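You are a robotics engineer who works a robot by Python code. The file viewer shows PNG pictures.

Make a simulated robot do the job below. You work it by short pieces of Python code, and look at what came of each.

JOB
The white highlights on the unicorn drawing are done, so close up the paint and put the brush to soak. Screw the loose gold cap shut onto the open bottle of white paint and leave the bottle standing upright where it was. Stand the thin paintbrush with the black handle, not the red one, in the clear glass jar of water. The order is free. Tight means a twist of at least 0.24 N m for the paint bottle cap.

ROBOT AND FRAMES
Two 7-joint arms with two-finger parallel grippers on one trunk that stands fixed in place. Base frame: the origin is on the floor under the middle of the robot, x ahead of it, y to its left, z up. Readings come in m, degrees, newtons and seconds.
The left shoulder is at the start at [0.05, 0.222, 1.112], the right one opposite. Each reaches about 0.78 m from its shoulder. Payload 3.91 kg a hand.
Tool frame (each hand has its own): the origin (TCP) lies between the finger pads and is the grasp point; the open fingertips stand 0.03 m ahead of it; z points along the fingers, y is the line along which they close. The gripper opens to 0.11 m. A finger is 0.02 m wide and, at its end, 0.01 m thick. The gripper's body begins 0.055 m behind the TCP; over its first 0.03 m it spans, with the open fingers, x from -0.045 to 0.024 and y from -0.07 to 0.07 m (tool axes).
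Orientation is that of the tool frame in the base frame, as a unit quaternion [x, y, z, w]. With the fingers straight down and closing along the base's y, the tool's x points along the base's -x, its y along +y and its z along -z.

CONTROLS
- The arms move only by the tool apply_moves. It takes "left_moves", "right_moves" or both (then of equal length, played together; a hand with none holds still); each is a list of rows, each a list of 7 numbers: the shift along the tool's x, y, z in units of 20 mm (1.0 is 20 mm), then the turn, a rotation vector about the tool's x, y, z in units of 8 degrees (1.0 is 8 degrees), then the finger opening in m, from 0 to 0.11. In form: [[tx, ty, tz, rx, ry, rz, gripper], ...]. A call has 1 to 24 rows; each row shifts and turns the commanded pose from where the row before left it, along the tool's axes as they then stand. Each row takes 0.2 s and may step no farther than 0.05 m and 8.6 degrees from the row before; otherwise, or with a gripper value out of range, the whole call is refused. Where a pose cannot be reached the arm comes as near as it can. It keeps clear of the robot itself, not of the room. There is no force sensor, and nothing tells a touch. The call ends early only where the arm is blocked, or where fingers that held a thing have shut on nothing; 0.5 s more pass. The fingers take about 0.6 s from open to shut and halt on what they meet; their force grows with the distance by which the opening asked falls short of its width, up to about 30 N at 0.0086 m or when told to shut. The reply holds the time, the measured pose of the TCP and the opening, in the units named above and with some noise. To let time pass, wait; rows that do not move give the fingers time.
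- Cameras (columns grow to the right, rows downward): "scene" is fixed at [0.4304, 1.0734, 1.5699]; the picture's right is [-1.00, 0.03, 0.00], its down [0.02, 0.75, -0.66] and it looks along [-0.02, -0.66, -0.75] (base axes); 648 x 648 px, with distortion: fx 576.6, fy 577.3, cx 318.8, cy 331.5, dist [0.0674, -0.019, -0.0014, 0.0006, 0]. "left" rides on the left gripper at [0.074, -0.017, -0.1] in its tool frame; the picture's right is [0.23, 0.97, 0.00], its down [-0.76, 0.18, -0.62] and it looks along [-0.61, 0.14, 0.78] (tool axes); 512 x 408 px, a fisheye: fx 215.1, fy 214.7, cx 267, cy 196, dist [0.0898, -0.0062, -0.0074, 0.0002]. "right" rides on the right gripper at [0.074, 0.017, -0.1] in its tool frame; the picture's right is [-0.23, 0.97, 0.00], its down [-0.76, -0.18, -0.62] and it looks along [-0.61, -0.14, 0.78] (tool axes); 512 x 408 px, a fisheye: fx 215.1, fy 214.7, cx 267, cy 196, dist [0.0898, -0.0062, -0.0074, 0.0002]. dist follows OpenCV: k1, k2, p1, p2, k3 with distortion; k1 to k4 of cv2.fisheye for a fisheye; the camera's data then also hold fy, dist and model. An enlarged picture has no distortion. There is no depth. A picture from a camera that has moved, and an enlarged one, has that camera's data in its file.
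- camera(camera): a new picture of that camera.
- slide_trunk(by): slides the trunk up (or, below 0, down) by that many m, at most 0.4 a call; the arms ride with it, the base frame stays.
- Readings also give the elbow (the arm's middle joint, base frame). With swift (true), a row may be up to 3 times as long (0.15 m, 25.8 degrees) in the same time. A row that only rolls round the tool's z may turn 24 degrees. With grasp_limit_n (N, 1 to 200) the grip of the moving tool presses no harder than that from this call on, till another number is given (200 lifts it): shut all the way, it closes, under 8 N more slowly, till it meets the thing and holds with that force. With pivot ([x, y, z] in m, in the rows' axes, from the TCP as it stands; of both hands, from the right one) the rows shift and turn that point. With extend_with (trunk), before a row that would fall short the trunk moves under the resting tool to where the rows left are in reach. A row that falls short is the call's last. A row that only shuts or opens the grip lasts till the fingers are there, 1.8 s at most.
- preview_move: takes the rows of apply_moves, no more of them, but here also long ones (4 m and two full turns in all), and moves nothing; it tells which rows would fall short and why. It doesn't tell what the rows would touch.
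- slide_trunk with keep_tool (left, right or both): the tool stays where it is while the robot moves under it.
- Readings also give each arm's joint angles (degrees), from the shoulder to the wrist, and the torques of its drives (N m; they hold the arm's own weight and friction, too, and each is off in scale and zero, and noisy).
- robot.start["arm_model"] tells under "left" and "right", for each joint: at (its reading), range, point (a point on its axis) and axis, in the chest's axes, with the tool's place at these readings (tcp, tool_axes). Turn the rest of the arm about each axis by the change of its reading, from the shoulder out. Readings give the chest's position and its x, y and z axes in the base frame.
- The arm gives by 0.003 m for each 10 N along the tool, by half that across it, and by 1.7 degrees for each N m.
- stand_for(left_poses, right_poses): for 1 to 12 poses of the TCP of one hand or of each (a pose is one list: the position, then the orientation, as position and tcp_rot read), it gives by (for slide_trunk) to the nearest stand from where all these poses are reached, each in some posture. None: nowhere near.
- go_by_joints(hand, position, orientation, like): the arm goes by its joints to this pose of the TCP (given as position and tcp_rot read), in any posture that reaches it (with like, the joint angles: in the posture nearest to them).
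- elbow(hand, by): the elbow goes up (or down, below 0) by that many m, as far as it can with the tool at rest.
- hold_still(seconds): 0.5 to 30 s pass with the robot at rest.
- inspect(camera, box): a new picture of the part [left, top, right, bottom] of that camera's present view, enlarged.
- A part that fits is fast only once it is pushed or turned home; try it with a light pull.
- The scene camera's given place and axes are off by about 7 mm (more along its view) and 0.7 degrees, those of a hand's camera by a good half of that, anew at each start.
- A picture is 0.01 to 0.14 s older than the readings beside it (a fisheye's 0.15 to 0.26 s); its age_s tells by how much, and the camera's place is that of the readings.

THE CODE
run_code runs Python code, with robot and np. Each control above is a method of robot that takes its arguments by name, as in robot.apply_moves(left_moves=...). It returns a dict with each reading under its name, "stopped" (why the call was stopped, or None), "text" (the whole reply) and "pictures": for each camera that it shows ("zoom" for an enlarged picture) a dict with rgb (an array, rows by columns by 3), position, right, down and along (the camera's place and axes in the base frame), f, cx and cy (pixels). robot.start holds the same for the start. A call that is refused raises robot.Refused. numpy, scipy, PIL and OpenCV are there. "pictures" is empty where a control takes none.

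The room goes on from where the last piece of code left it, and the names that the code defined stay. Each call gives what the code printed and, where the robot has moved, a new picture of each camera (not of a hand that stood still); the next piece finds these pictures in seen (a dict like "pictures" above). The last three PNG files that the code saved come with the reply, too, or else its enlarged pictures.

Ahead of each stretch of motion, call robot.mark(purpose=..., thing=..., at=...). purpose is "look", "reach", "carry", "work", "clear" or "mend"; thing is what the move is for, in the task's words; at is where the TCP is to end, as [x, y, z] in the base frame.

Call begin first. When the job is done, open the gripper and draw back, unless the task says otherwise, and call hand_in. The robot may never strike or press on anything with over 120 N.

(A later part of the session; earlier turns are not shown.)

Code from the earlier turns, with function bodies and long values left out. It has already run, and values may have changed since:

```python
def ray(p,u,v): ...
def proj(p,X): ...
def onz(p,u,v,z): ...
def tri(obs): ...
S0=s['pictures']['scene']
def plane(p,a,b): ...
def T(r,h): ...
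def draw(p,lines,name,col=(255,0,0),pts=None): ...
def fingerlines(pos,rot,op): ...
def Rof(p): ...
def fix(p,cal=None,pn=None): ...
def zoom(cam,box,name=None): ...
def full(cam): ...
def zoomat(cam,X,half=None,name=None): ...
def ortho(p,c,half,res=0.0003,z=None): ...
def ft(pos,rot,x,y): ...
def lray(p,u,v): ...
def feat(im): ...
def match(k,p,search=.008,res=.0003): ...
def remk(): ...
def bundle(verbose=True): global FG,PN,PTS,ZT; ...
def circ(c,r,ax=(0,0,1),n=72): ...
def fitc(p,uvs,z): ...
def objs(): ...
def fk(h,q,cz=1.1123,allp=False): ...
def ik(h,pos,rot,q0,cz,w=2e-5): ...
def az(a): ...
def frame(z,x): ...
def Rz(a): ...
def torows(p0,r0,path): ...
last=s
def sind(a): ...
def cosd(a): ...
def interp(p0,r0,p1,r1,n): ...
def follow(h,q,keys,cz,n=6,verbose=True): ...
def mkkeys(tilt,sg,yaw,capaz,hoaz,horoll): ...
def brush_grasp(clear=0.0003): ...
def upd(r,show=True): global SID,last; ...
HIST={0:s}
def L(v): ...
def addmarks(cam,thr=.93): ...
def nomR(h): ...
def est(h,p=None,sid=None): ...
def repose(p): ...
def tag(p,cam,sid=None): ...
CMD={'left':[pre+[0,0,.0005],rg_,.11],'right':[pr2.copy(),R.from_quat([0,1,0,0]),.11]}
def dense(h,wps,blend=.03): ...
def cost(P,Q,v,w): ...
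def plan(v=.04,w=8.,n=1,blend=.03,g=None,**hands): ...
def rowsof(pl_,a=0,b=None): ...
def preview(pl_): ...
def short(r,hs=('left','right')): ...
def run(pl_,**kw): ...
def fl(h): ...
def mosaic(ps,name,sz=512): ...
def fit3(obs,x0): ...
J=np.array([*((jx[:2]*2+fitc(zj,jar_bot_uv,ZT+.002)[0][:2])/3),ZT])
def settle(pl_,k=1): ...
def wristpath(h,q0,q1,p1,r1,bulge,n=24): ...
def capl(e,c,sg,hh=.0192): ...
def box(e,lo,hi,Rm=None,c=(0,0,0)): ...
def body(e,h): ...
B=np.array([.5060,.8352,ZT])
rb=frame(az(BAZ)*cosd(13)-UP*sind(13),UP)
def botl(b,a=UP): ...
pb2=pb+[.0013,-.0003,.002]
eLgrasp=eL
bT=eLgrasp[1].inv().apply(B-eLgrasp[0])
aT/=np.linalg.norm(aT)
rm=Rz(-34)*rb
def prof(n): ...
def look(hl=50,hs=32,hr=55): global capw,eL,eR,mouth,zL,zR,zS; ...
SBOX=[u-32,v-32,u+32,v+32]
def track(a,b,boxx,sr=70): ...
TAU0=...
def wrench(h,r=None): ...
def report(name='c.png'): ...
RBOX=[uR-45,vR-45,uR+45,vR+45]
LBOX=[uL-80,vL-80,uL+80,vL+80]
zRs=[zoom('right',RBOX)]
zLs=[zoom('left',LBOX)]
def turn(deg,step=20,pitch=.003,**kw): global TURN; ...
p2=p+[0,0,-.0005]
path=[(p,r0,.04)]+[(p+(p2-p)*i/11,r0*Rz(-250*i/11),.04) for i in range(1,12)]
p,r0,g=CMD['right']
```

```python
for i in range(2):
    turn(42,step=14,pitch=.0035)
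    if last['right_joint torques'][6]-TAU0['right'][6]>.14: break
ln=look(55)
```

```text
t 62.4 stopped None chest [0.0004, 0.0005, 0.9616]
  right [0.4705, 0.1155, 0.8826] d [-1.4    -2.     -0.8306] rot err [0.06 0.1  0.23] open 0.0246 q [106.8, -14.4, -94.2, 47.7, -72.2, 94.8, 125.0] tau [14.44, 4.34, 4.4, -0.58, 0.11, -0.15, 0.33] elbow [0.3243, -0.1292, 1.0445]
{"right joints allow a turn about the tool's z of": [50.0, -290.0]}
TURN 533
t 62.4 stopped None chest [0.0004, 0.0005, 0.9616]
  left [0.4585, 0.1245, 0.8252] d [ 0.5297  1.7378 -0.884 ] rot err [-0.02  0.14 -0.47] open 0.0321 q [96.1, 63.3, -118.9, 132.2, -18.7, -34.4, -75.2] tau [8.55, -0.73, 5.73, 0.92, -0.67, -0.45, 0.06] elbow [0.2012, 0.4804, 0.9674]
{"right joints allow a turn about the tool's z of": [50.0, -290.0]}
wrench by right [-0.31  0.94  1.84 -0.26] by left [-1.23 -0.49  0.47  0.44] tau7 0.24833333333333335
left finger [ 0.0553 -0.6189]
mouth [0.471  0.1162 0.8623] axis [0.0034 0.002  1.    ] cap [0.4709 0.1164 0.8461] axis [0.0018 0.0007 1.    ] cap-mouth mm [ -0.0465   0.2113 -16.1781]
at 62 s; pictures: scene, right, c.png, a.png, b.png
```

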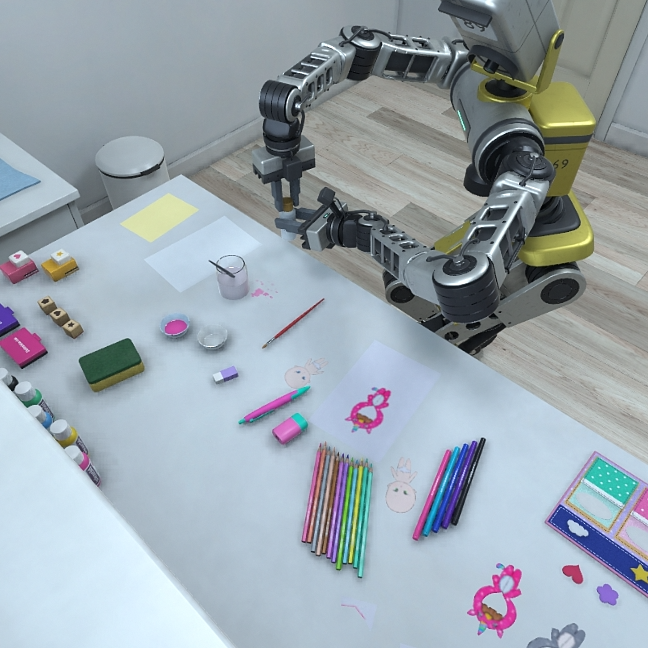

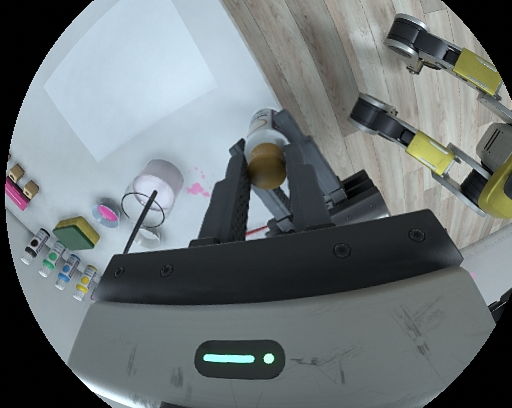

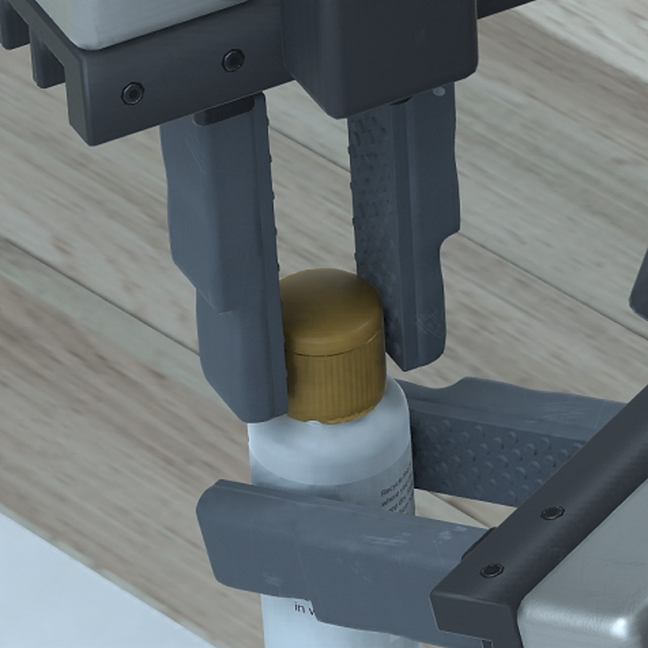

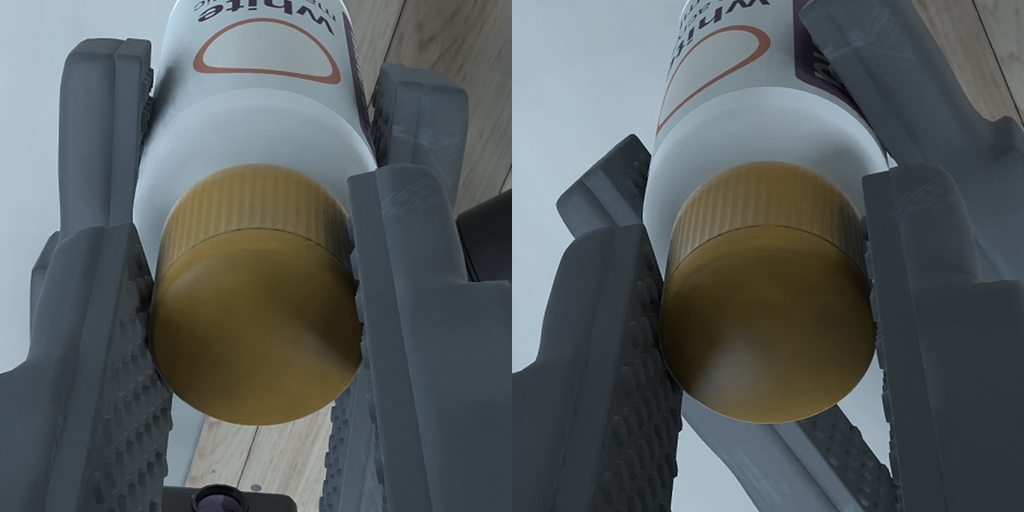

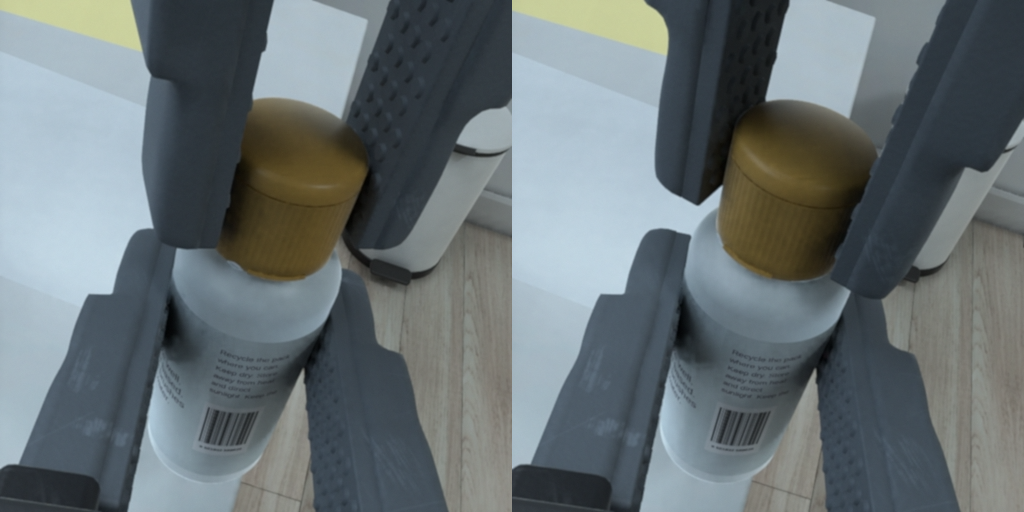

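```python
zSa=zoom('scene',SBOX)
turn(8,step=4,pitch=.003,grasp_limit_n=30)
zSb=zoom('scene',SBOX)
mosaic([zSa['rgb'][250:450,230:430],zSb['rgb'][250:450,230:430]],'c.png')
```

```text
t 63.2 stopped None chest [0.0003, 0.0005, 0.9616]
  right [0.4704, 0.116, 0.8829] d [-1.5    -1.5    -0.4639] rot err [-0.12  0.23  0.47] open 0.0242 q [107.1, -14.6, -94.7, 47.4, -71.7, 94.7, 132.6] tau [14.83, 3.53, 4.48, -0.56, 0.14, -0.21, 0.36] elbow [0.3216, -0.1285, 1.0447]
{"right joints allow a turn about the tool's z of": [40.0, -300.0]}
TURN 541
t 63.2 stopped None chest [0.0003, 0.0005, 0.9616]
  left [0.4585, 0.1238, 0.827] d [0.5297 1.0378 0.916 ] rot err [-0.11  0.15  0.21] open 0.0321 q [96.0, 63.0, -118.8, 132.3, -18.6, -35.1, -75.2] tau [8.68, -0.68, 5.15, 0.85, -0.51, -0.4, 0.02] elbow [0.1988, 0.4805, 0.9694]
{"right joints allow a turn about the tool's z of": [40.0, -300.0]}
wrench by right [-0.41  1.4   2.24 -0.28] by left [-0.96 -0.22 -0.61  0.37] tau7 0.2783333333333333
left finger [-0.0769 -1.2287]
at 63 s; pictures: scene, right, a.png, b.png, c.png
```

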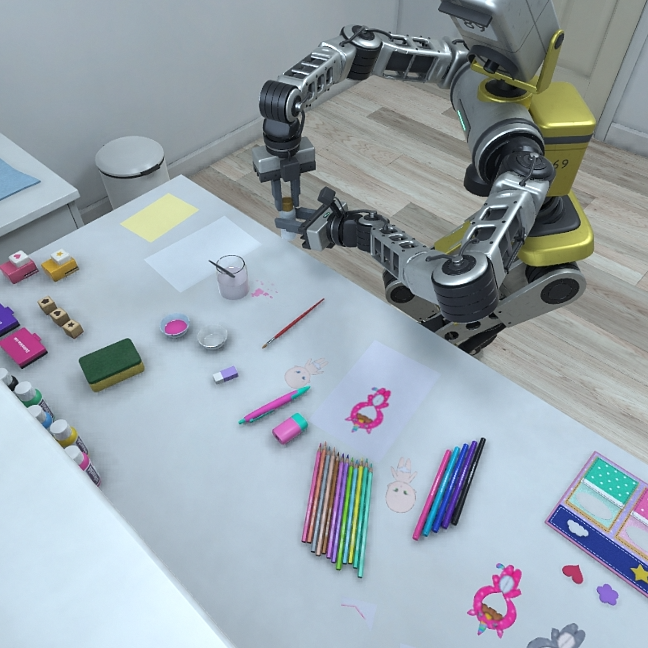

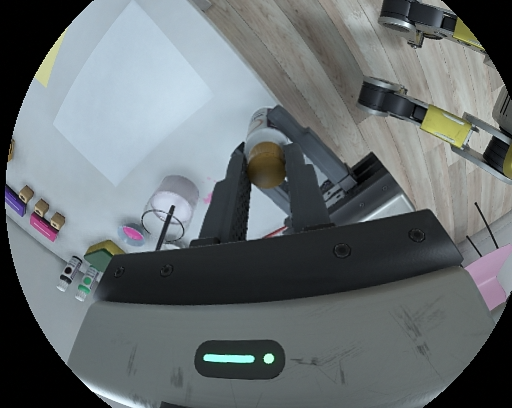

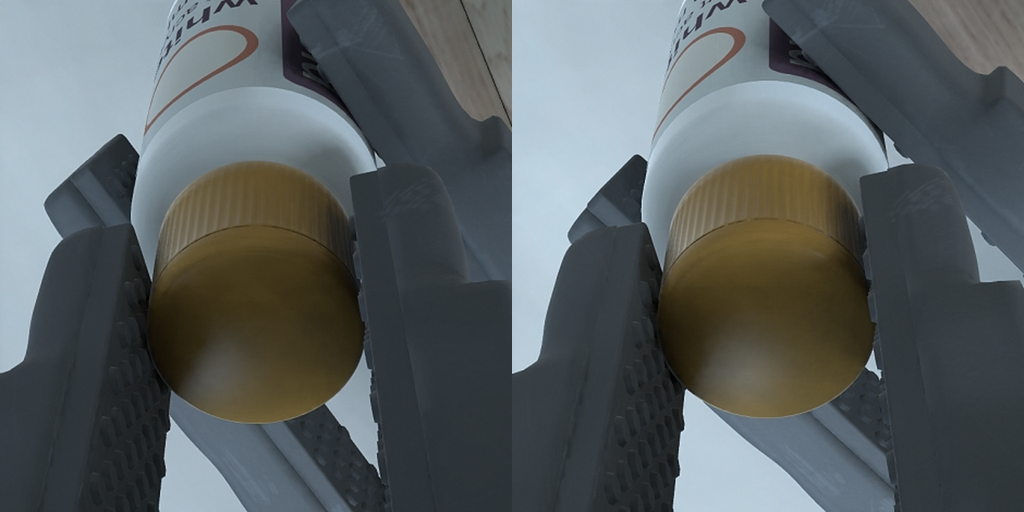

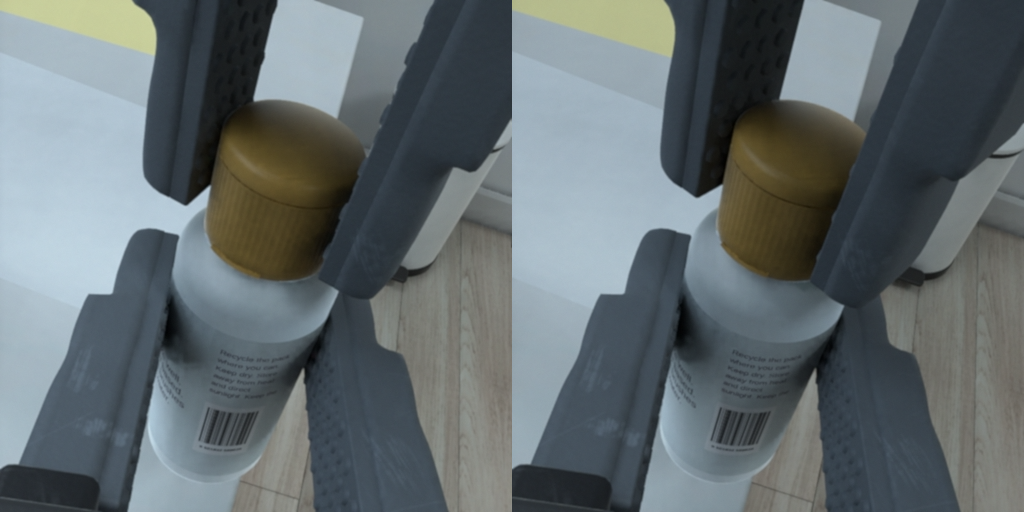

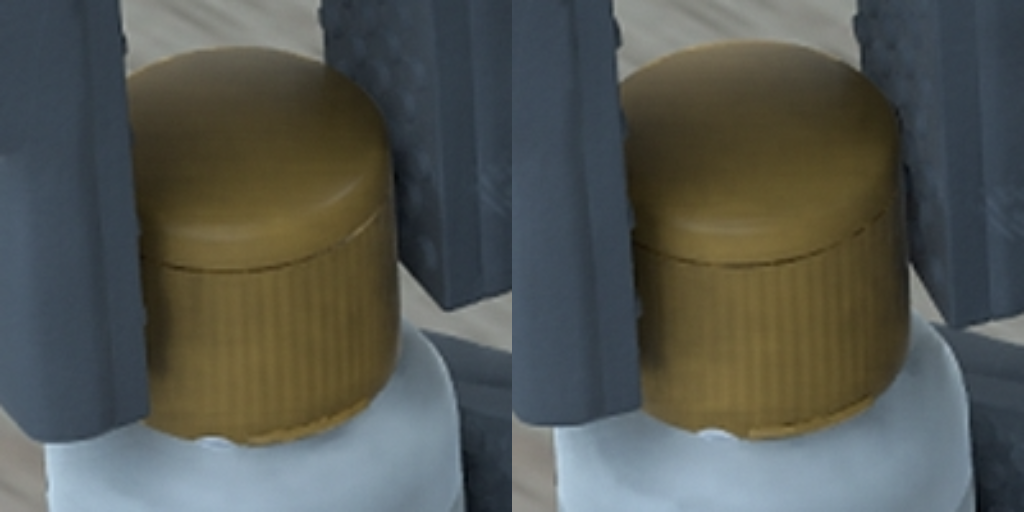

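```python
turn(12,step=6,pitch=.003,grasp_limit_n=200)
zSc=zoom('scene',SBOX)
t7=[last['right_joint torques'][6]]
for i in range(3):
    r=upd(robot.hold_still(seconds=.5),False);t7.append(r['right_joint torques'][6]);short(r,['right'])
print(t7)
print([ (i,HIST[i]['right_joint torques'][6]) for i in HIST])
mosaic([z['rgb'][250:450,230:430] for z in (zSa,zSb,zSc)],'c.png')
```

```text
t 64.0 stopped None chest [0.0003, 0.0005, 0.9616]
  right [0.4709, 0.1173, 0.8817] d [-1.     -0.2    -1.5639] rot err [0.07 0.25 0.95] open 0.0236 q [107.3, -14.6, -95.3, 47.6, -70.9, 94.3, 144.3] tau [14.34, 4.38, 3.81, -1.06, 0.01, 0.13, 0.48] elbow [0.3201, -0.1307, 1.0445]
{"right joints allow a turn about the tool's z of": [30.0, -310.0]}
TURN 553
t 64.0 stopped None chest [0.0003, 0.0005, 0.9616]
  left [0.458, 0.124, 0.8265] d [0.0297 1.2378 0.416 ] rot err [ 0.01  0.11 -0.11] open 0.0321 q [96.0, 63.2, -118.9, 132.3, -18.7, -34.7, -75.3] tau [9.39, 0.05, 5.64, -0.11, -0.5, -0.66, 0.07] elbow [0.1987, 0.4788, 0.9693]
{"right joints allow a turn about the tool's z of": [30.0, -310.0]}
wrench by right [-0.55 -0.38  1.34 -0.42] by left [1.45 1.41 0.08 0.08] tau7 0.3983333333333333
left finger [ 0.4481 -0.5718]
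t 64.5 stopped None chest [0.0003, 0.0005, 0.9616]
  right [0.4711, 0.1174, 0.8818] d [-0.8    -0.1    -1.4639] rot err [0.15 0.17 0.95] open 0.0237 q [107.3, -14.6, -95.3, 47.6, -70.9, 94.2, 144.2] tau [14.02, 4.39, 3.88, -1.1, -0.08, 0.23, 0.47] elbow [0.3201, -0.1307, 1.0445]
t 65.0 stopped None chest [0.0003, 0.0005, 0.9616]
  right [0.4711, 0.1173, 0.8818] d [-0.8    -0.2    -1.4639] rot err [0.15 0.17 0.95] open 0.0237 q [107.3, -14.6, -95.3, 47.6, -70.9, 94.2, 144.2] tau [13.94, 4.48, 3.91, -0.82, -0.11, 0.26, 0.48] elbow [0.3201, -0.1307, 1.0445]
t 65.5 stopped None chest [0.0003, 0.0005, 0.9616]
  right [0.4711, 0.1173, 0.8818] d [-0.8    -0.2    -1.4639] rot err [0.15 0.17 0.95] open 0.0237 q [107.3, -14.6, -95.3, 47.6, -70.9, 94.2, 144.2] tau [13.87, 4.27, 3.7, -1.03, -0.08, 0.25, 0.44] elbow [0.3201, -0.1307, 1.0445]
[0.48, 0.47, 0.48, 0.44]
[(0, 0.09), (1, 0.08), (2, 0.12), (3, 0.1), (4, 0.06), (5, 0.08), (6, 0.11), (7, 0.1), (8, 0.05), (9, 0.1), (10, 0.11), (11, 0.08), (12, 0.15), (13, 0.11), (14, 0.11), (15, 0.12), (16, 0.01), (17, 0.07), (18, 0.08), (19, 0.08), (20, 0.08), (21, 0.17), (22, 0.08), (23, 0.06), (24, 0.12), (25, 0.14), (26, 0.09), (27, 0.04), (28, 0.07), (29, 0.12), (30, 0.12), (31, 0.05), (32, 0.08), (33, 0.33), (34, 0.36), (35, 0.48), (36, 0.47), (37, 0.48), (38, 0.44)]
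at 66 s; pictures: scene, right, a.png, b.png, c.png
```

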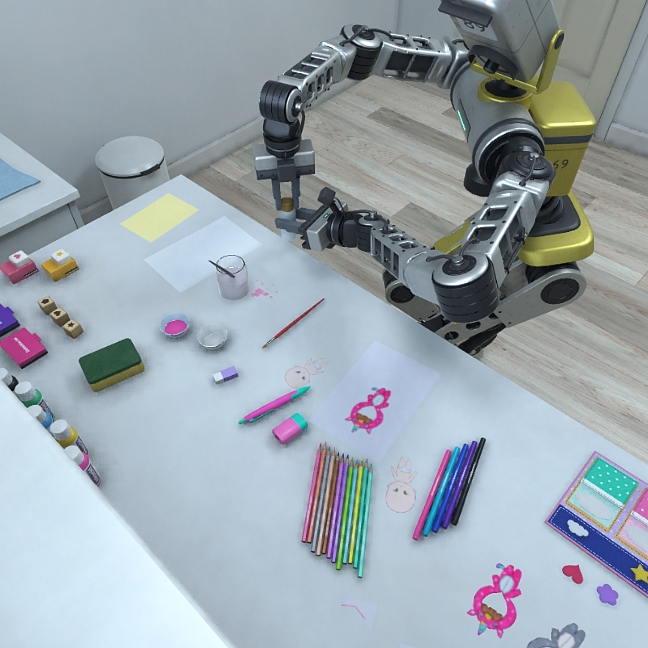

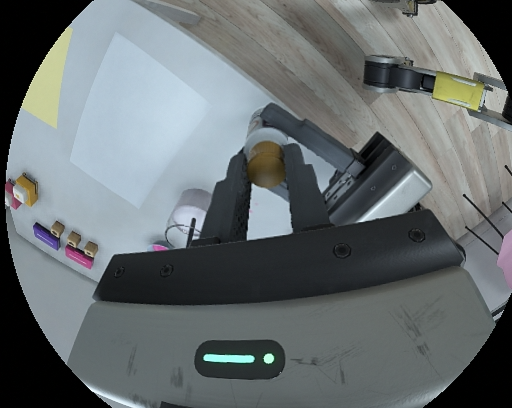

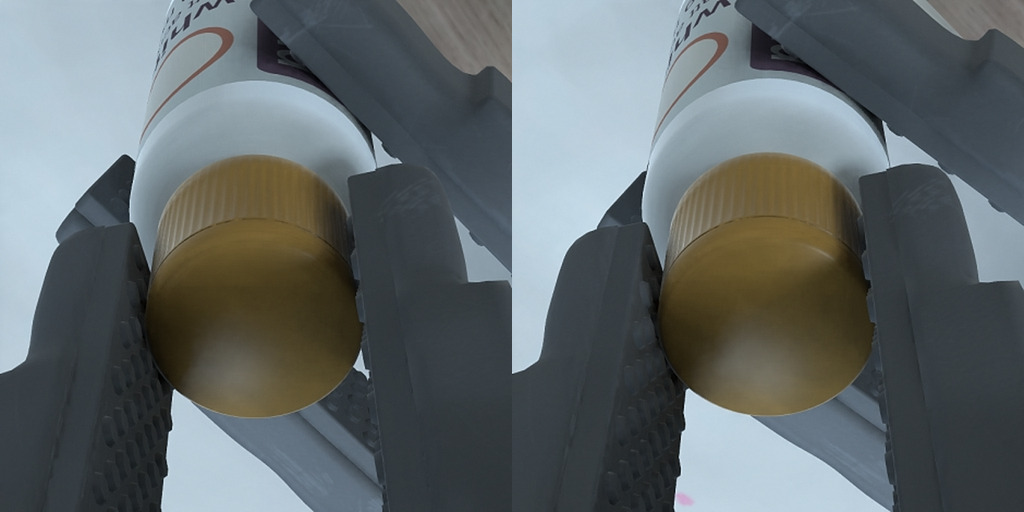

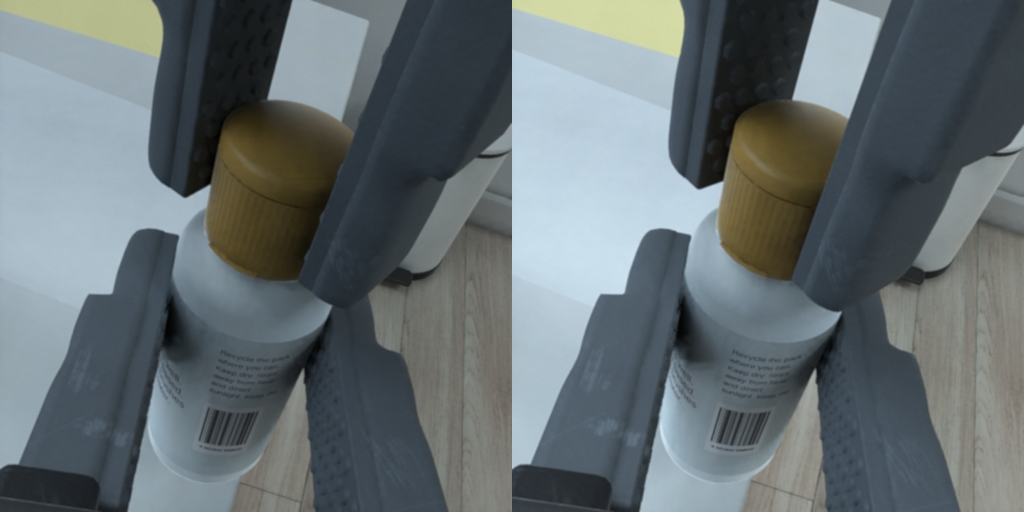

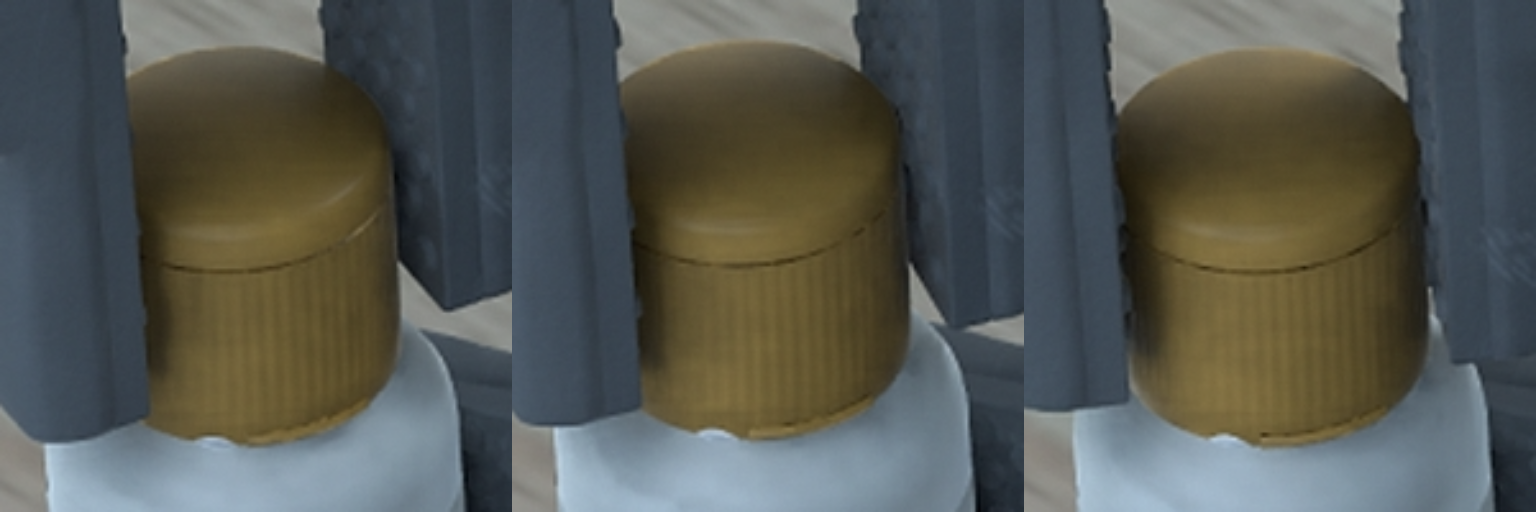

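```python
print('bottle shift in grip px',track(zLs[0],zLs[-1],(195,345,295,455),20))
p,r0,g=CMD['right']
pclear=p+[-.008,-.012,.05]
robot.mark(purpose='clear',thing='gold cap',at=L(pclear))
run({'right':[(p,r0,.045),(p+[0,0,.01],r0,.055),(p+[-.002,-.003,.028],r0,.07),(p+[-.006,-.009,.043],r0,.07),(pclear,r0,.07)]})
zLs.append(zoom('left',LBOX));mosaic(zLs[-2:],'a.png')
P_=settle(plan(left=[(np.array([.515,.54,.786])-rm.apply(bT),rm),(pb2+[-.002,-.003,.04],rb),(pb2+[0,0,.006],rb)],v=.0375,blend=.03))
t1=preview({'left':P_['left'][:-1]+[(pb2,rb,0.)]});print(len(P_['left']),t1);assert len(P_['left'])<=24 and t1=='every row is in reach'
robot.mark(purpose='carry',thing='bottle of white paint',at=L(pb2))
run(P_)
eL=est('left');print(eL[0]+eL[1].apply(bT)-B,eL[1].apply(aT),eL[0]-eLgrasp[0])
zz=zoomat('scene',B+[0,0,.05],50);draw(fix(zz),botl(B),'c.png');
```

```text
bottle shift in grip px (array([0.0416, 0.0529], dtype=float32), 0.999)
t 67.1 stopped None chest [0.0004, 0.0005, 0.9616]
  right [0.464, 0.1045, 0.9316] d [ 0.1    -1.     -1.6639] rot err [ 0.08  0.09 -0.03] open 0.0698 q [112.4, -12.8, -92.5, 48.0, -68.5, 98.9, 145.0] tau [13.94, 4.04, 4.03, -1.09, 0.03, 0.1, 0.09] elbow [0.317, -0.1394, 1.07]
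{"right joints allow a turn about the tool's z of": [30.0, -310.0]}
24 every row is in reach
t 72.1 stopped None chest [0.0004, 0.0006, 0.9615]
  left [0.4964, 0.8243, 0.7963] d [-1.6268  1.9321 -1.8119] rot err [ 0.03 -0.26 -0.13] open 0.0321 q [80.0, 65.1, -115.5, 29.4, 2.1, -14.7, -59.0] tau [9.57, 1.99, 2.51, -4.0, -0.19, -0.53, -0.03] elbow [0.1903, 0.4869, 0.9273]
{"left joints allow a turn about the tool's z of": [130.0, -360.0]}
[0.0002 0.     0.0048] [-0.0064  0.0002  1.    ] [-0.0006  0.0004  0.0047]
at 72 s; pictures: scene, right, left, a.png, c.png
```

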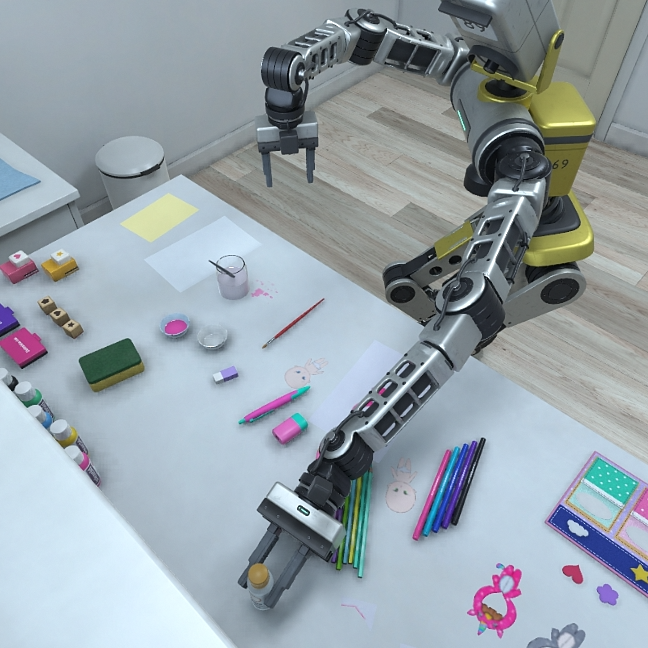

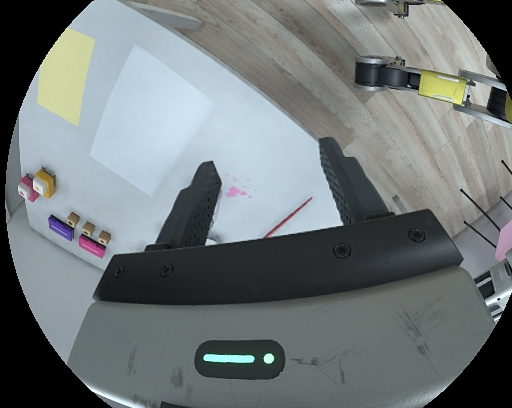

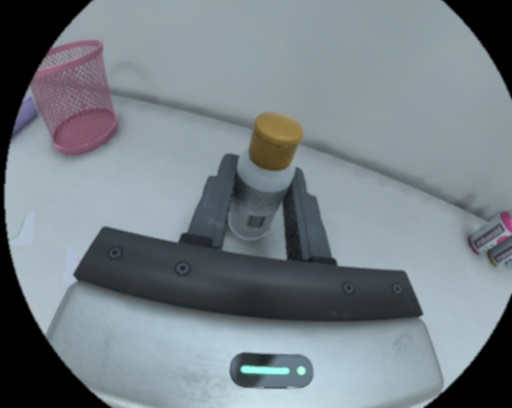

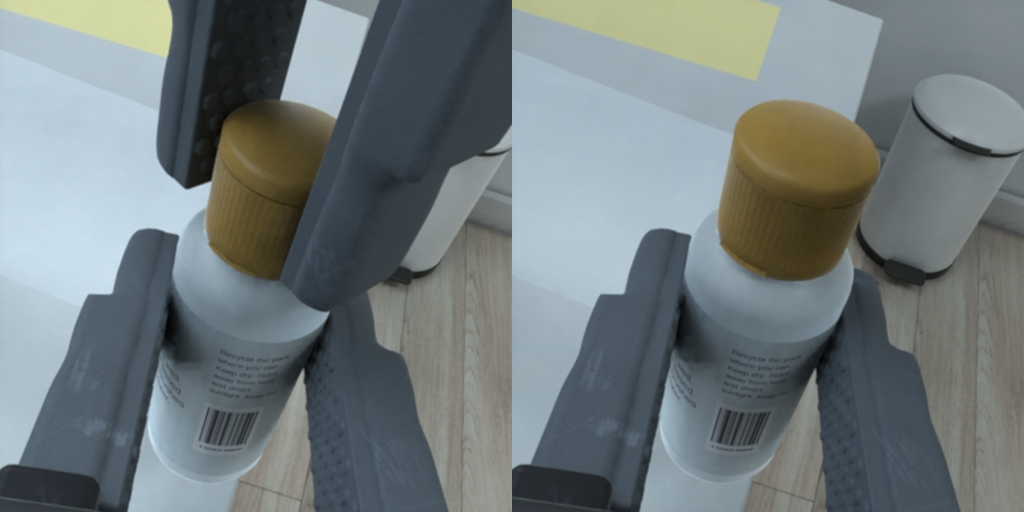

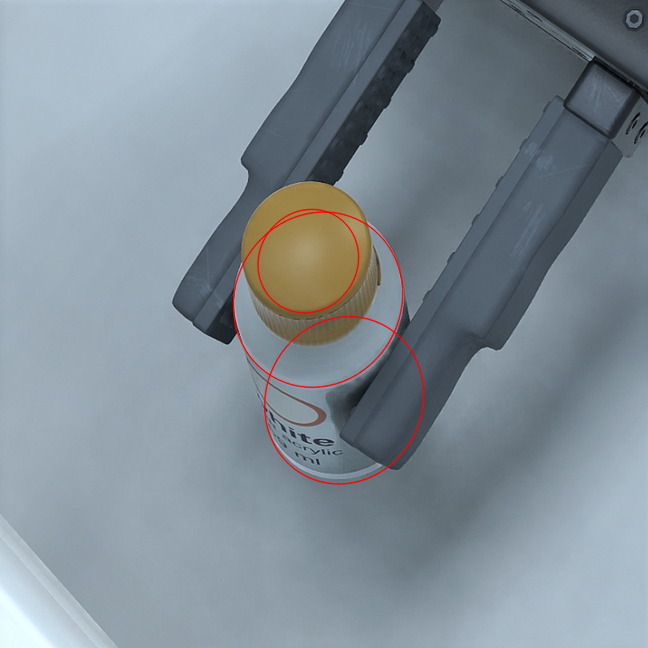

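```python
pdn=pb2+[0,0,.0002]
run({'left':[(pb2+[0,0,.003],rb,0.),(pdn,rb,0.)]})
eL=est('left');dz=(eL[0]-eLgrasp[0]);print(dz);assert dz[2]<.0015
pend=pdn-rb.apply([0,0,.10])+[0,0,.06]
robot.mark(purpose='clear',thing='bottle of white paint',at=L(pend))
P_=plan(left=[(pdn-rb.apply([0,0,.045])+[0,0,.008],rb),(pend,rb)],v=.03,g={'left':.07})
run({'left':[(pdn,rb,.045),(pdn,rb,.06),(pdn,rb,.07)]+P_['left']})
zz=zoomat('scene',B+[0,0,.05],50);z1=zoomat('left',B+[0,0,.05],45)
mosaic([draw(fix(zz),botl(B)[1:2],None),z1],'a.png',600)
zz=zoomat('scene',J+[0,0,.07],60,'b.png')
now=full('scene');mosaic([S0,now],'c.png',648)
```

```text
t 72.6 stopped None chest [0.0004, 0.0005, 0.9615]
  left [0.4993, 0.8233, 0.7917] d [ 1.2732  0.9321 -0.6119] rot err [-0.12 -0.16 -0.2 ] open 0.0321 q [78.3, 64.0, -114.6, 27.3, 0.8, -13.9, -57.1] tau [9.55, 2.72, 2.26, -3.63, -0.22, -0.51, -0.04] elbow [0.1916, 0.4832, 0.9251]
{"left joints allow a turn about the tool's z of": [140.0, -360.0]}
[0.0013 0.0005 0.    ]
t 75.7 stopped None chest [0.0003, 0.0005, 0.9615]
  left [0.4402, 0.7458, 0.8746] d [ 0.131   1.7575 -0.207 ] rot err [ 0.08 -0.2   0.59] open 0.07 q [100.2, 93.0, -108.1, 81.9, 11.0, -42.2, -92.2] tau [5.65, -3.38, 6.27, -0.47, -0.69, 0.04, -0.02] elbow [0.055, 0.5222, 0.96]
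{"left joints allow a turn about the tool's z of": [80.0, -270.0]}
at 76 s; pictures: scene, left, a.png, b.png, c.png
```

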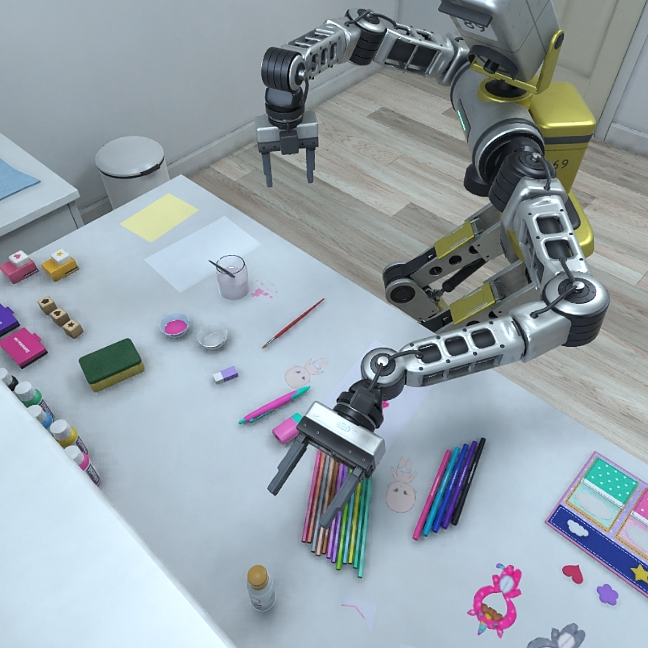

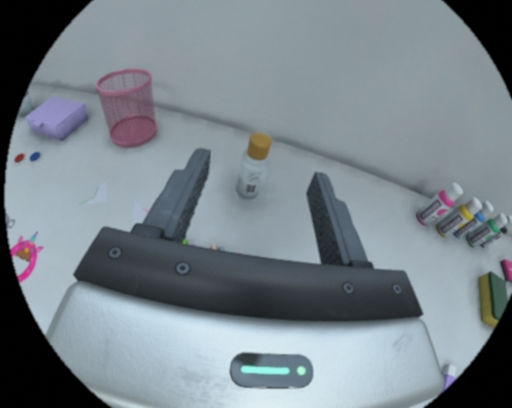

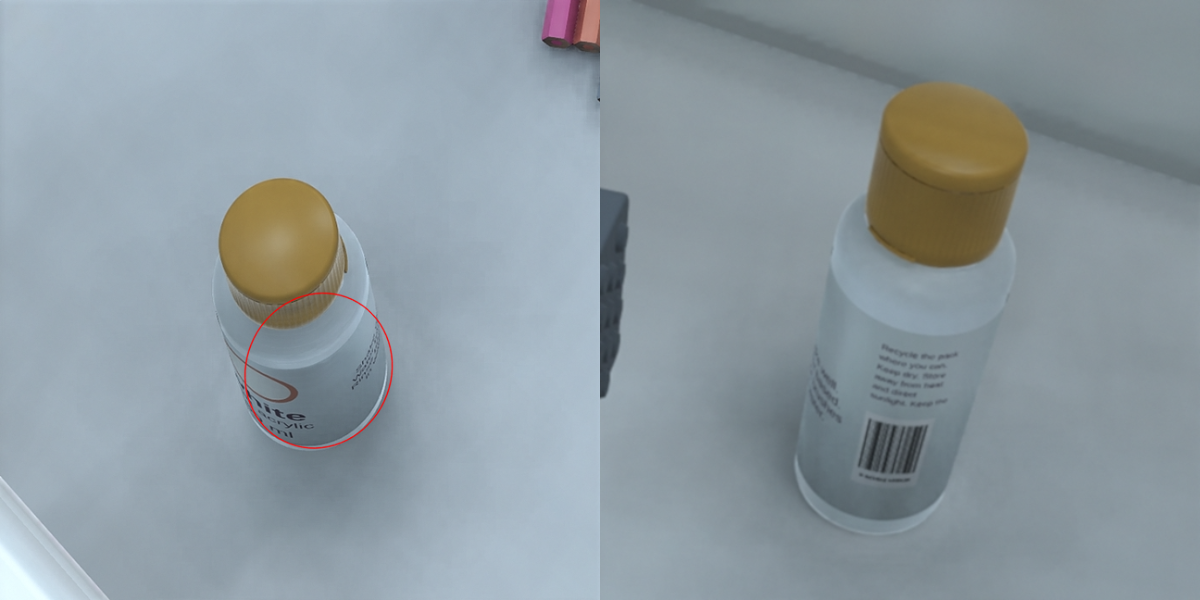

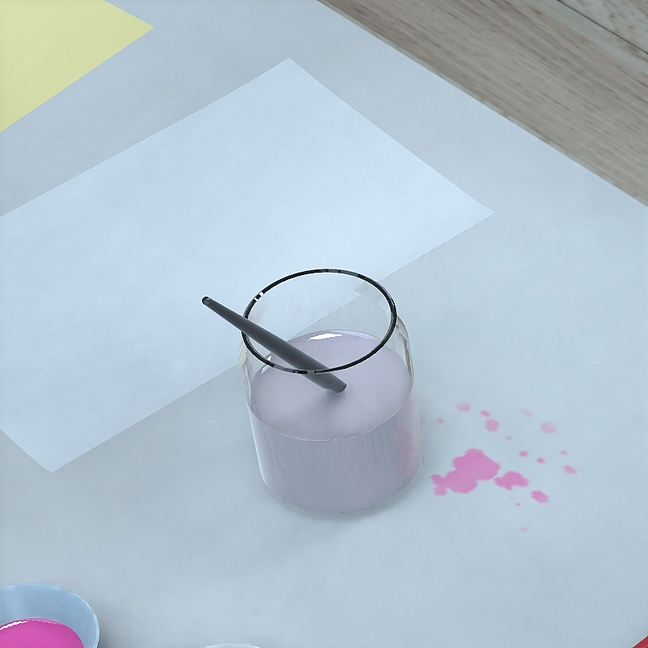

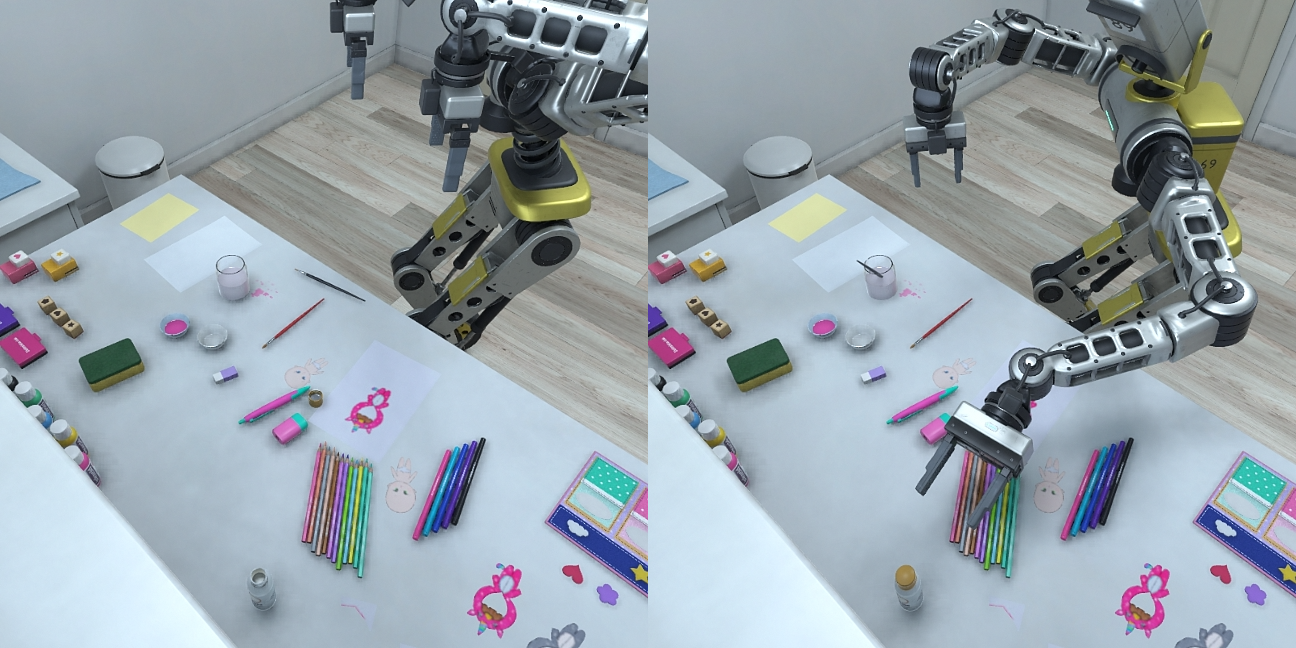

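Request:
hand_in()

```text
Handed in.
```

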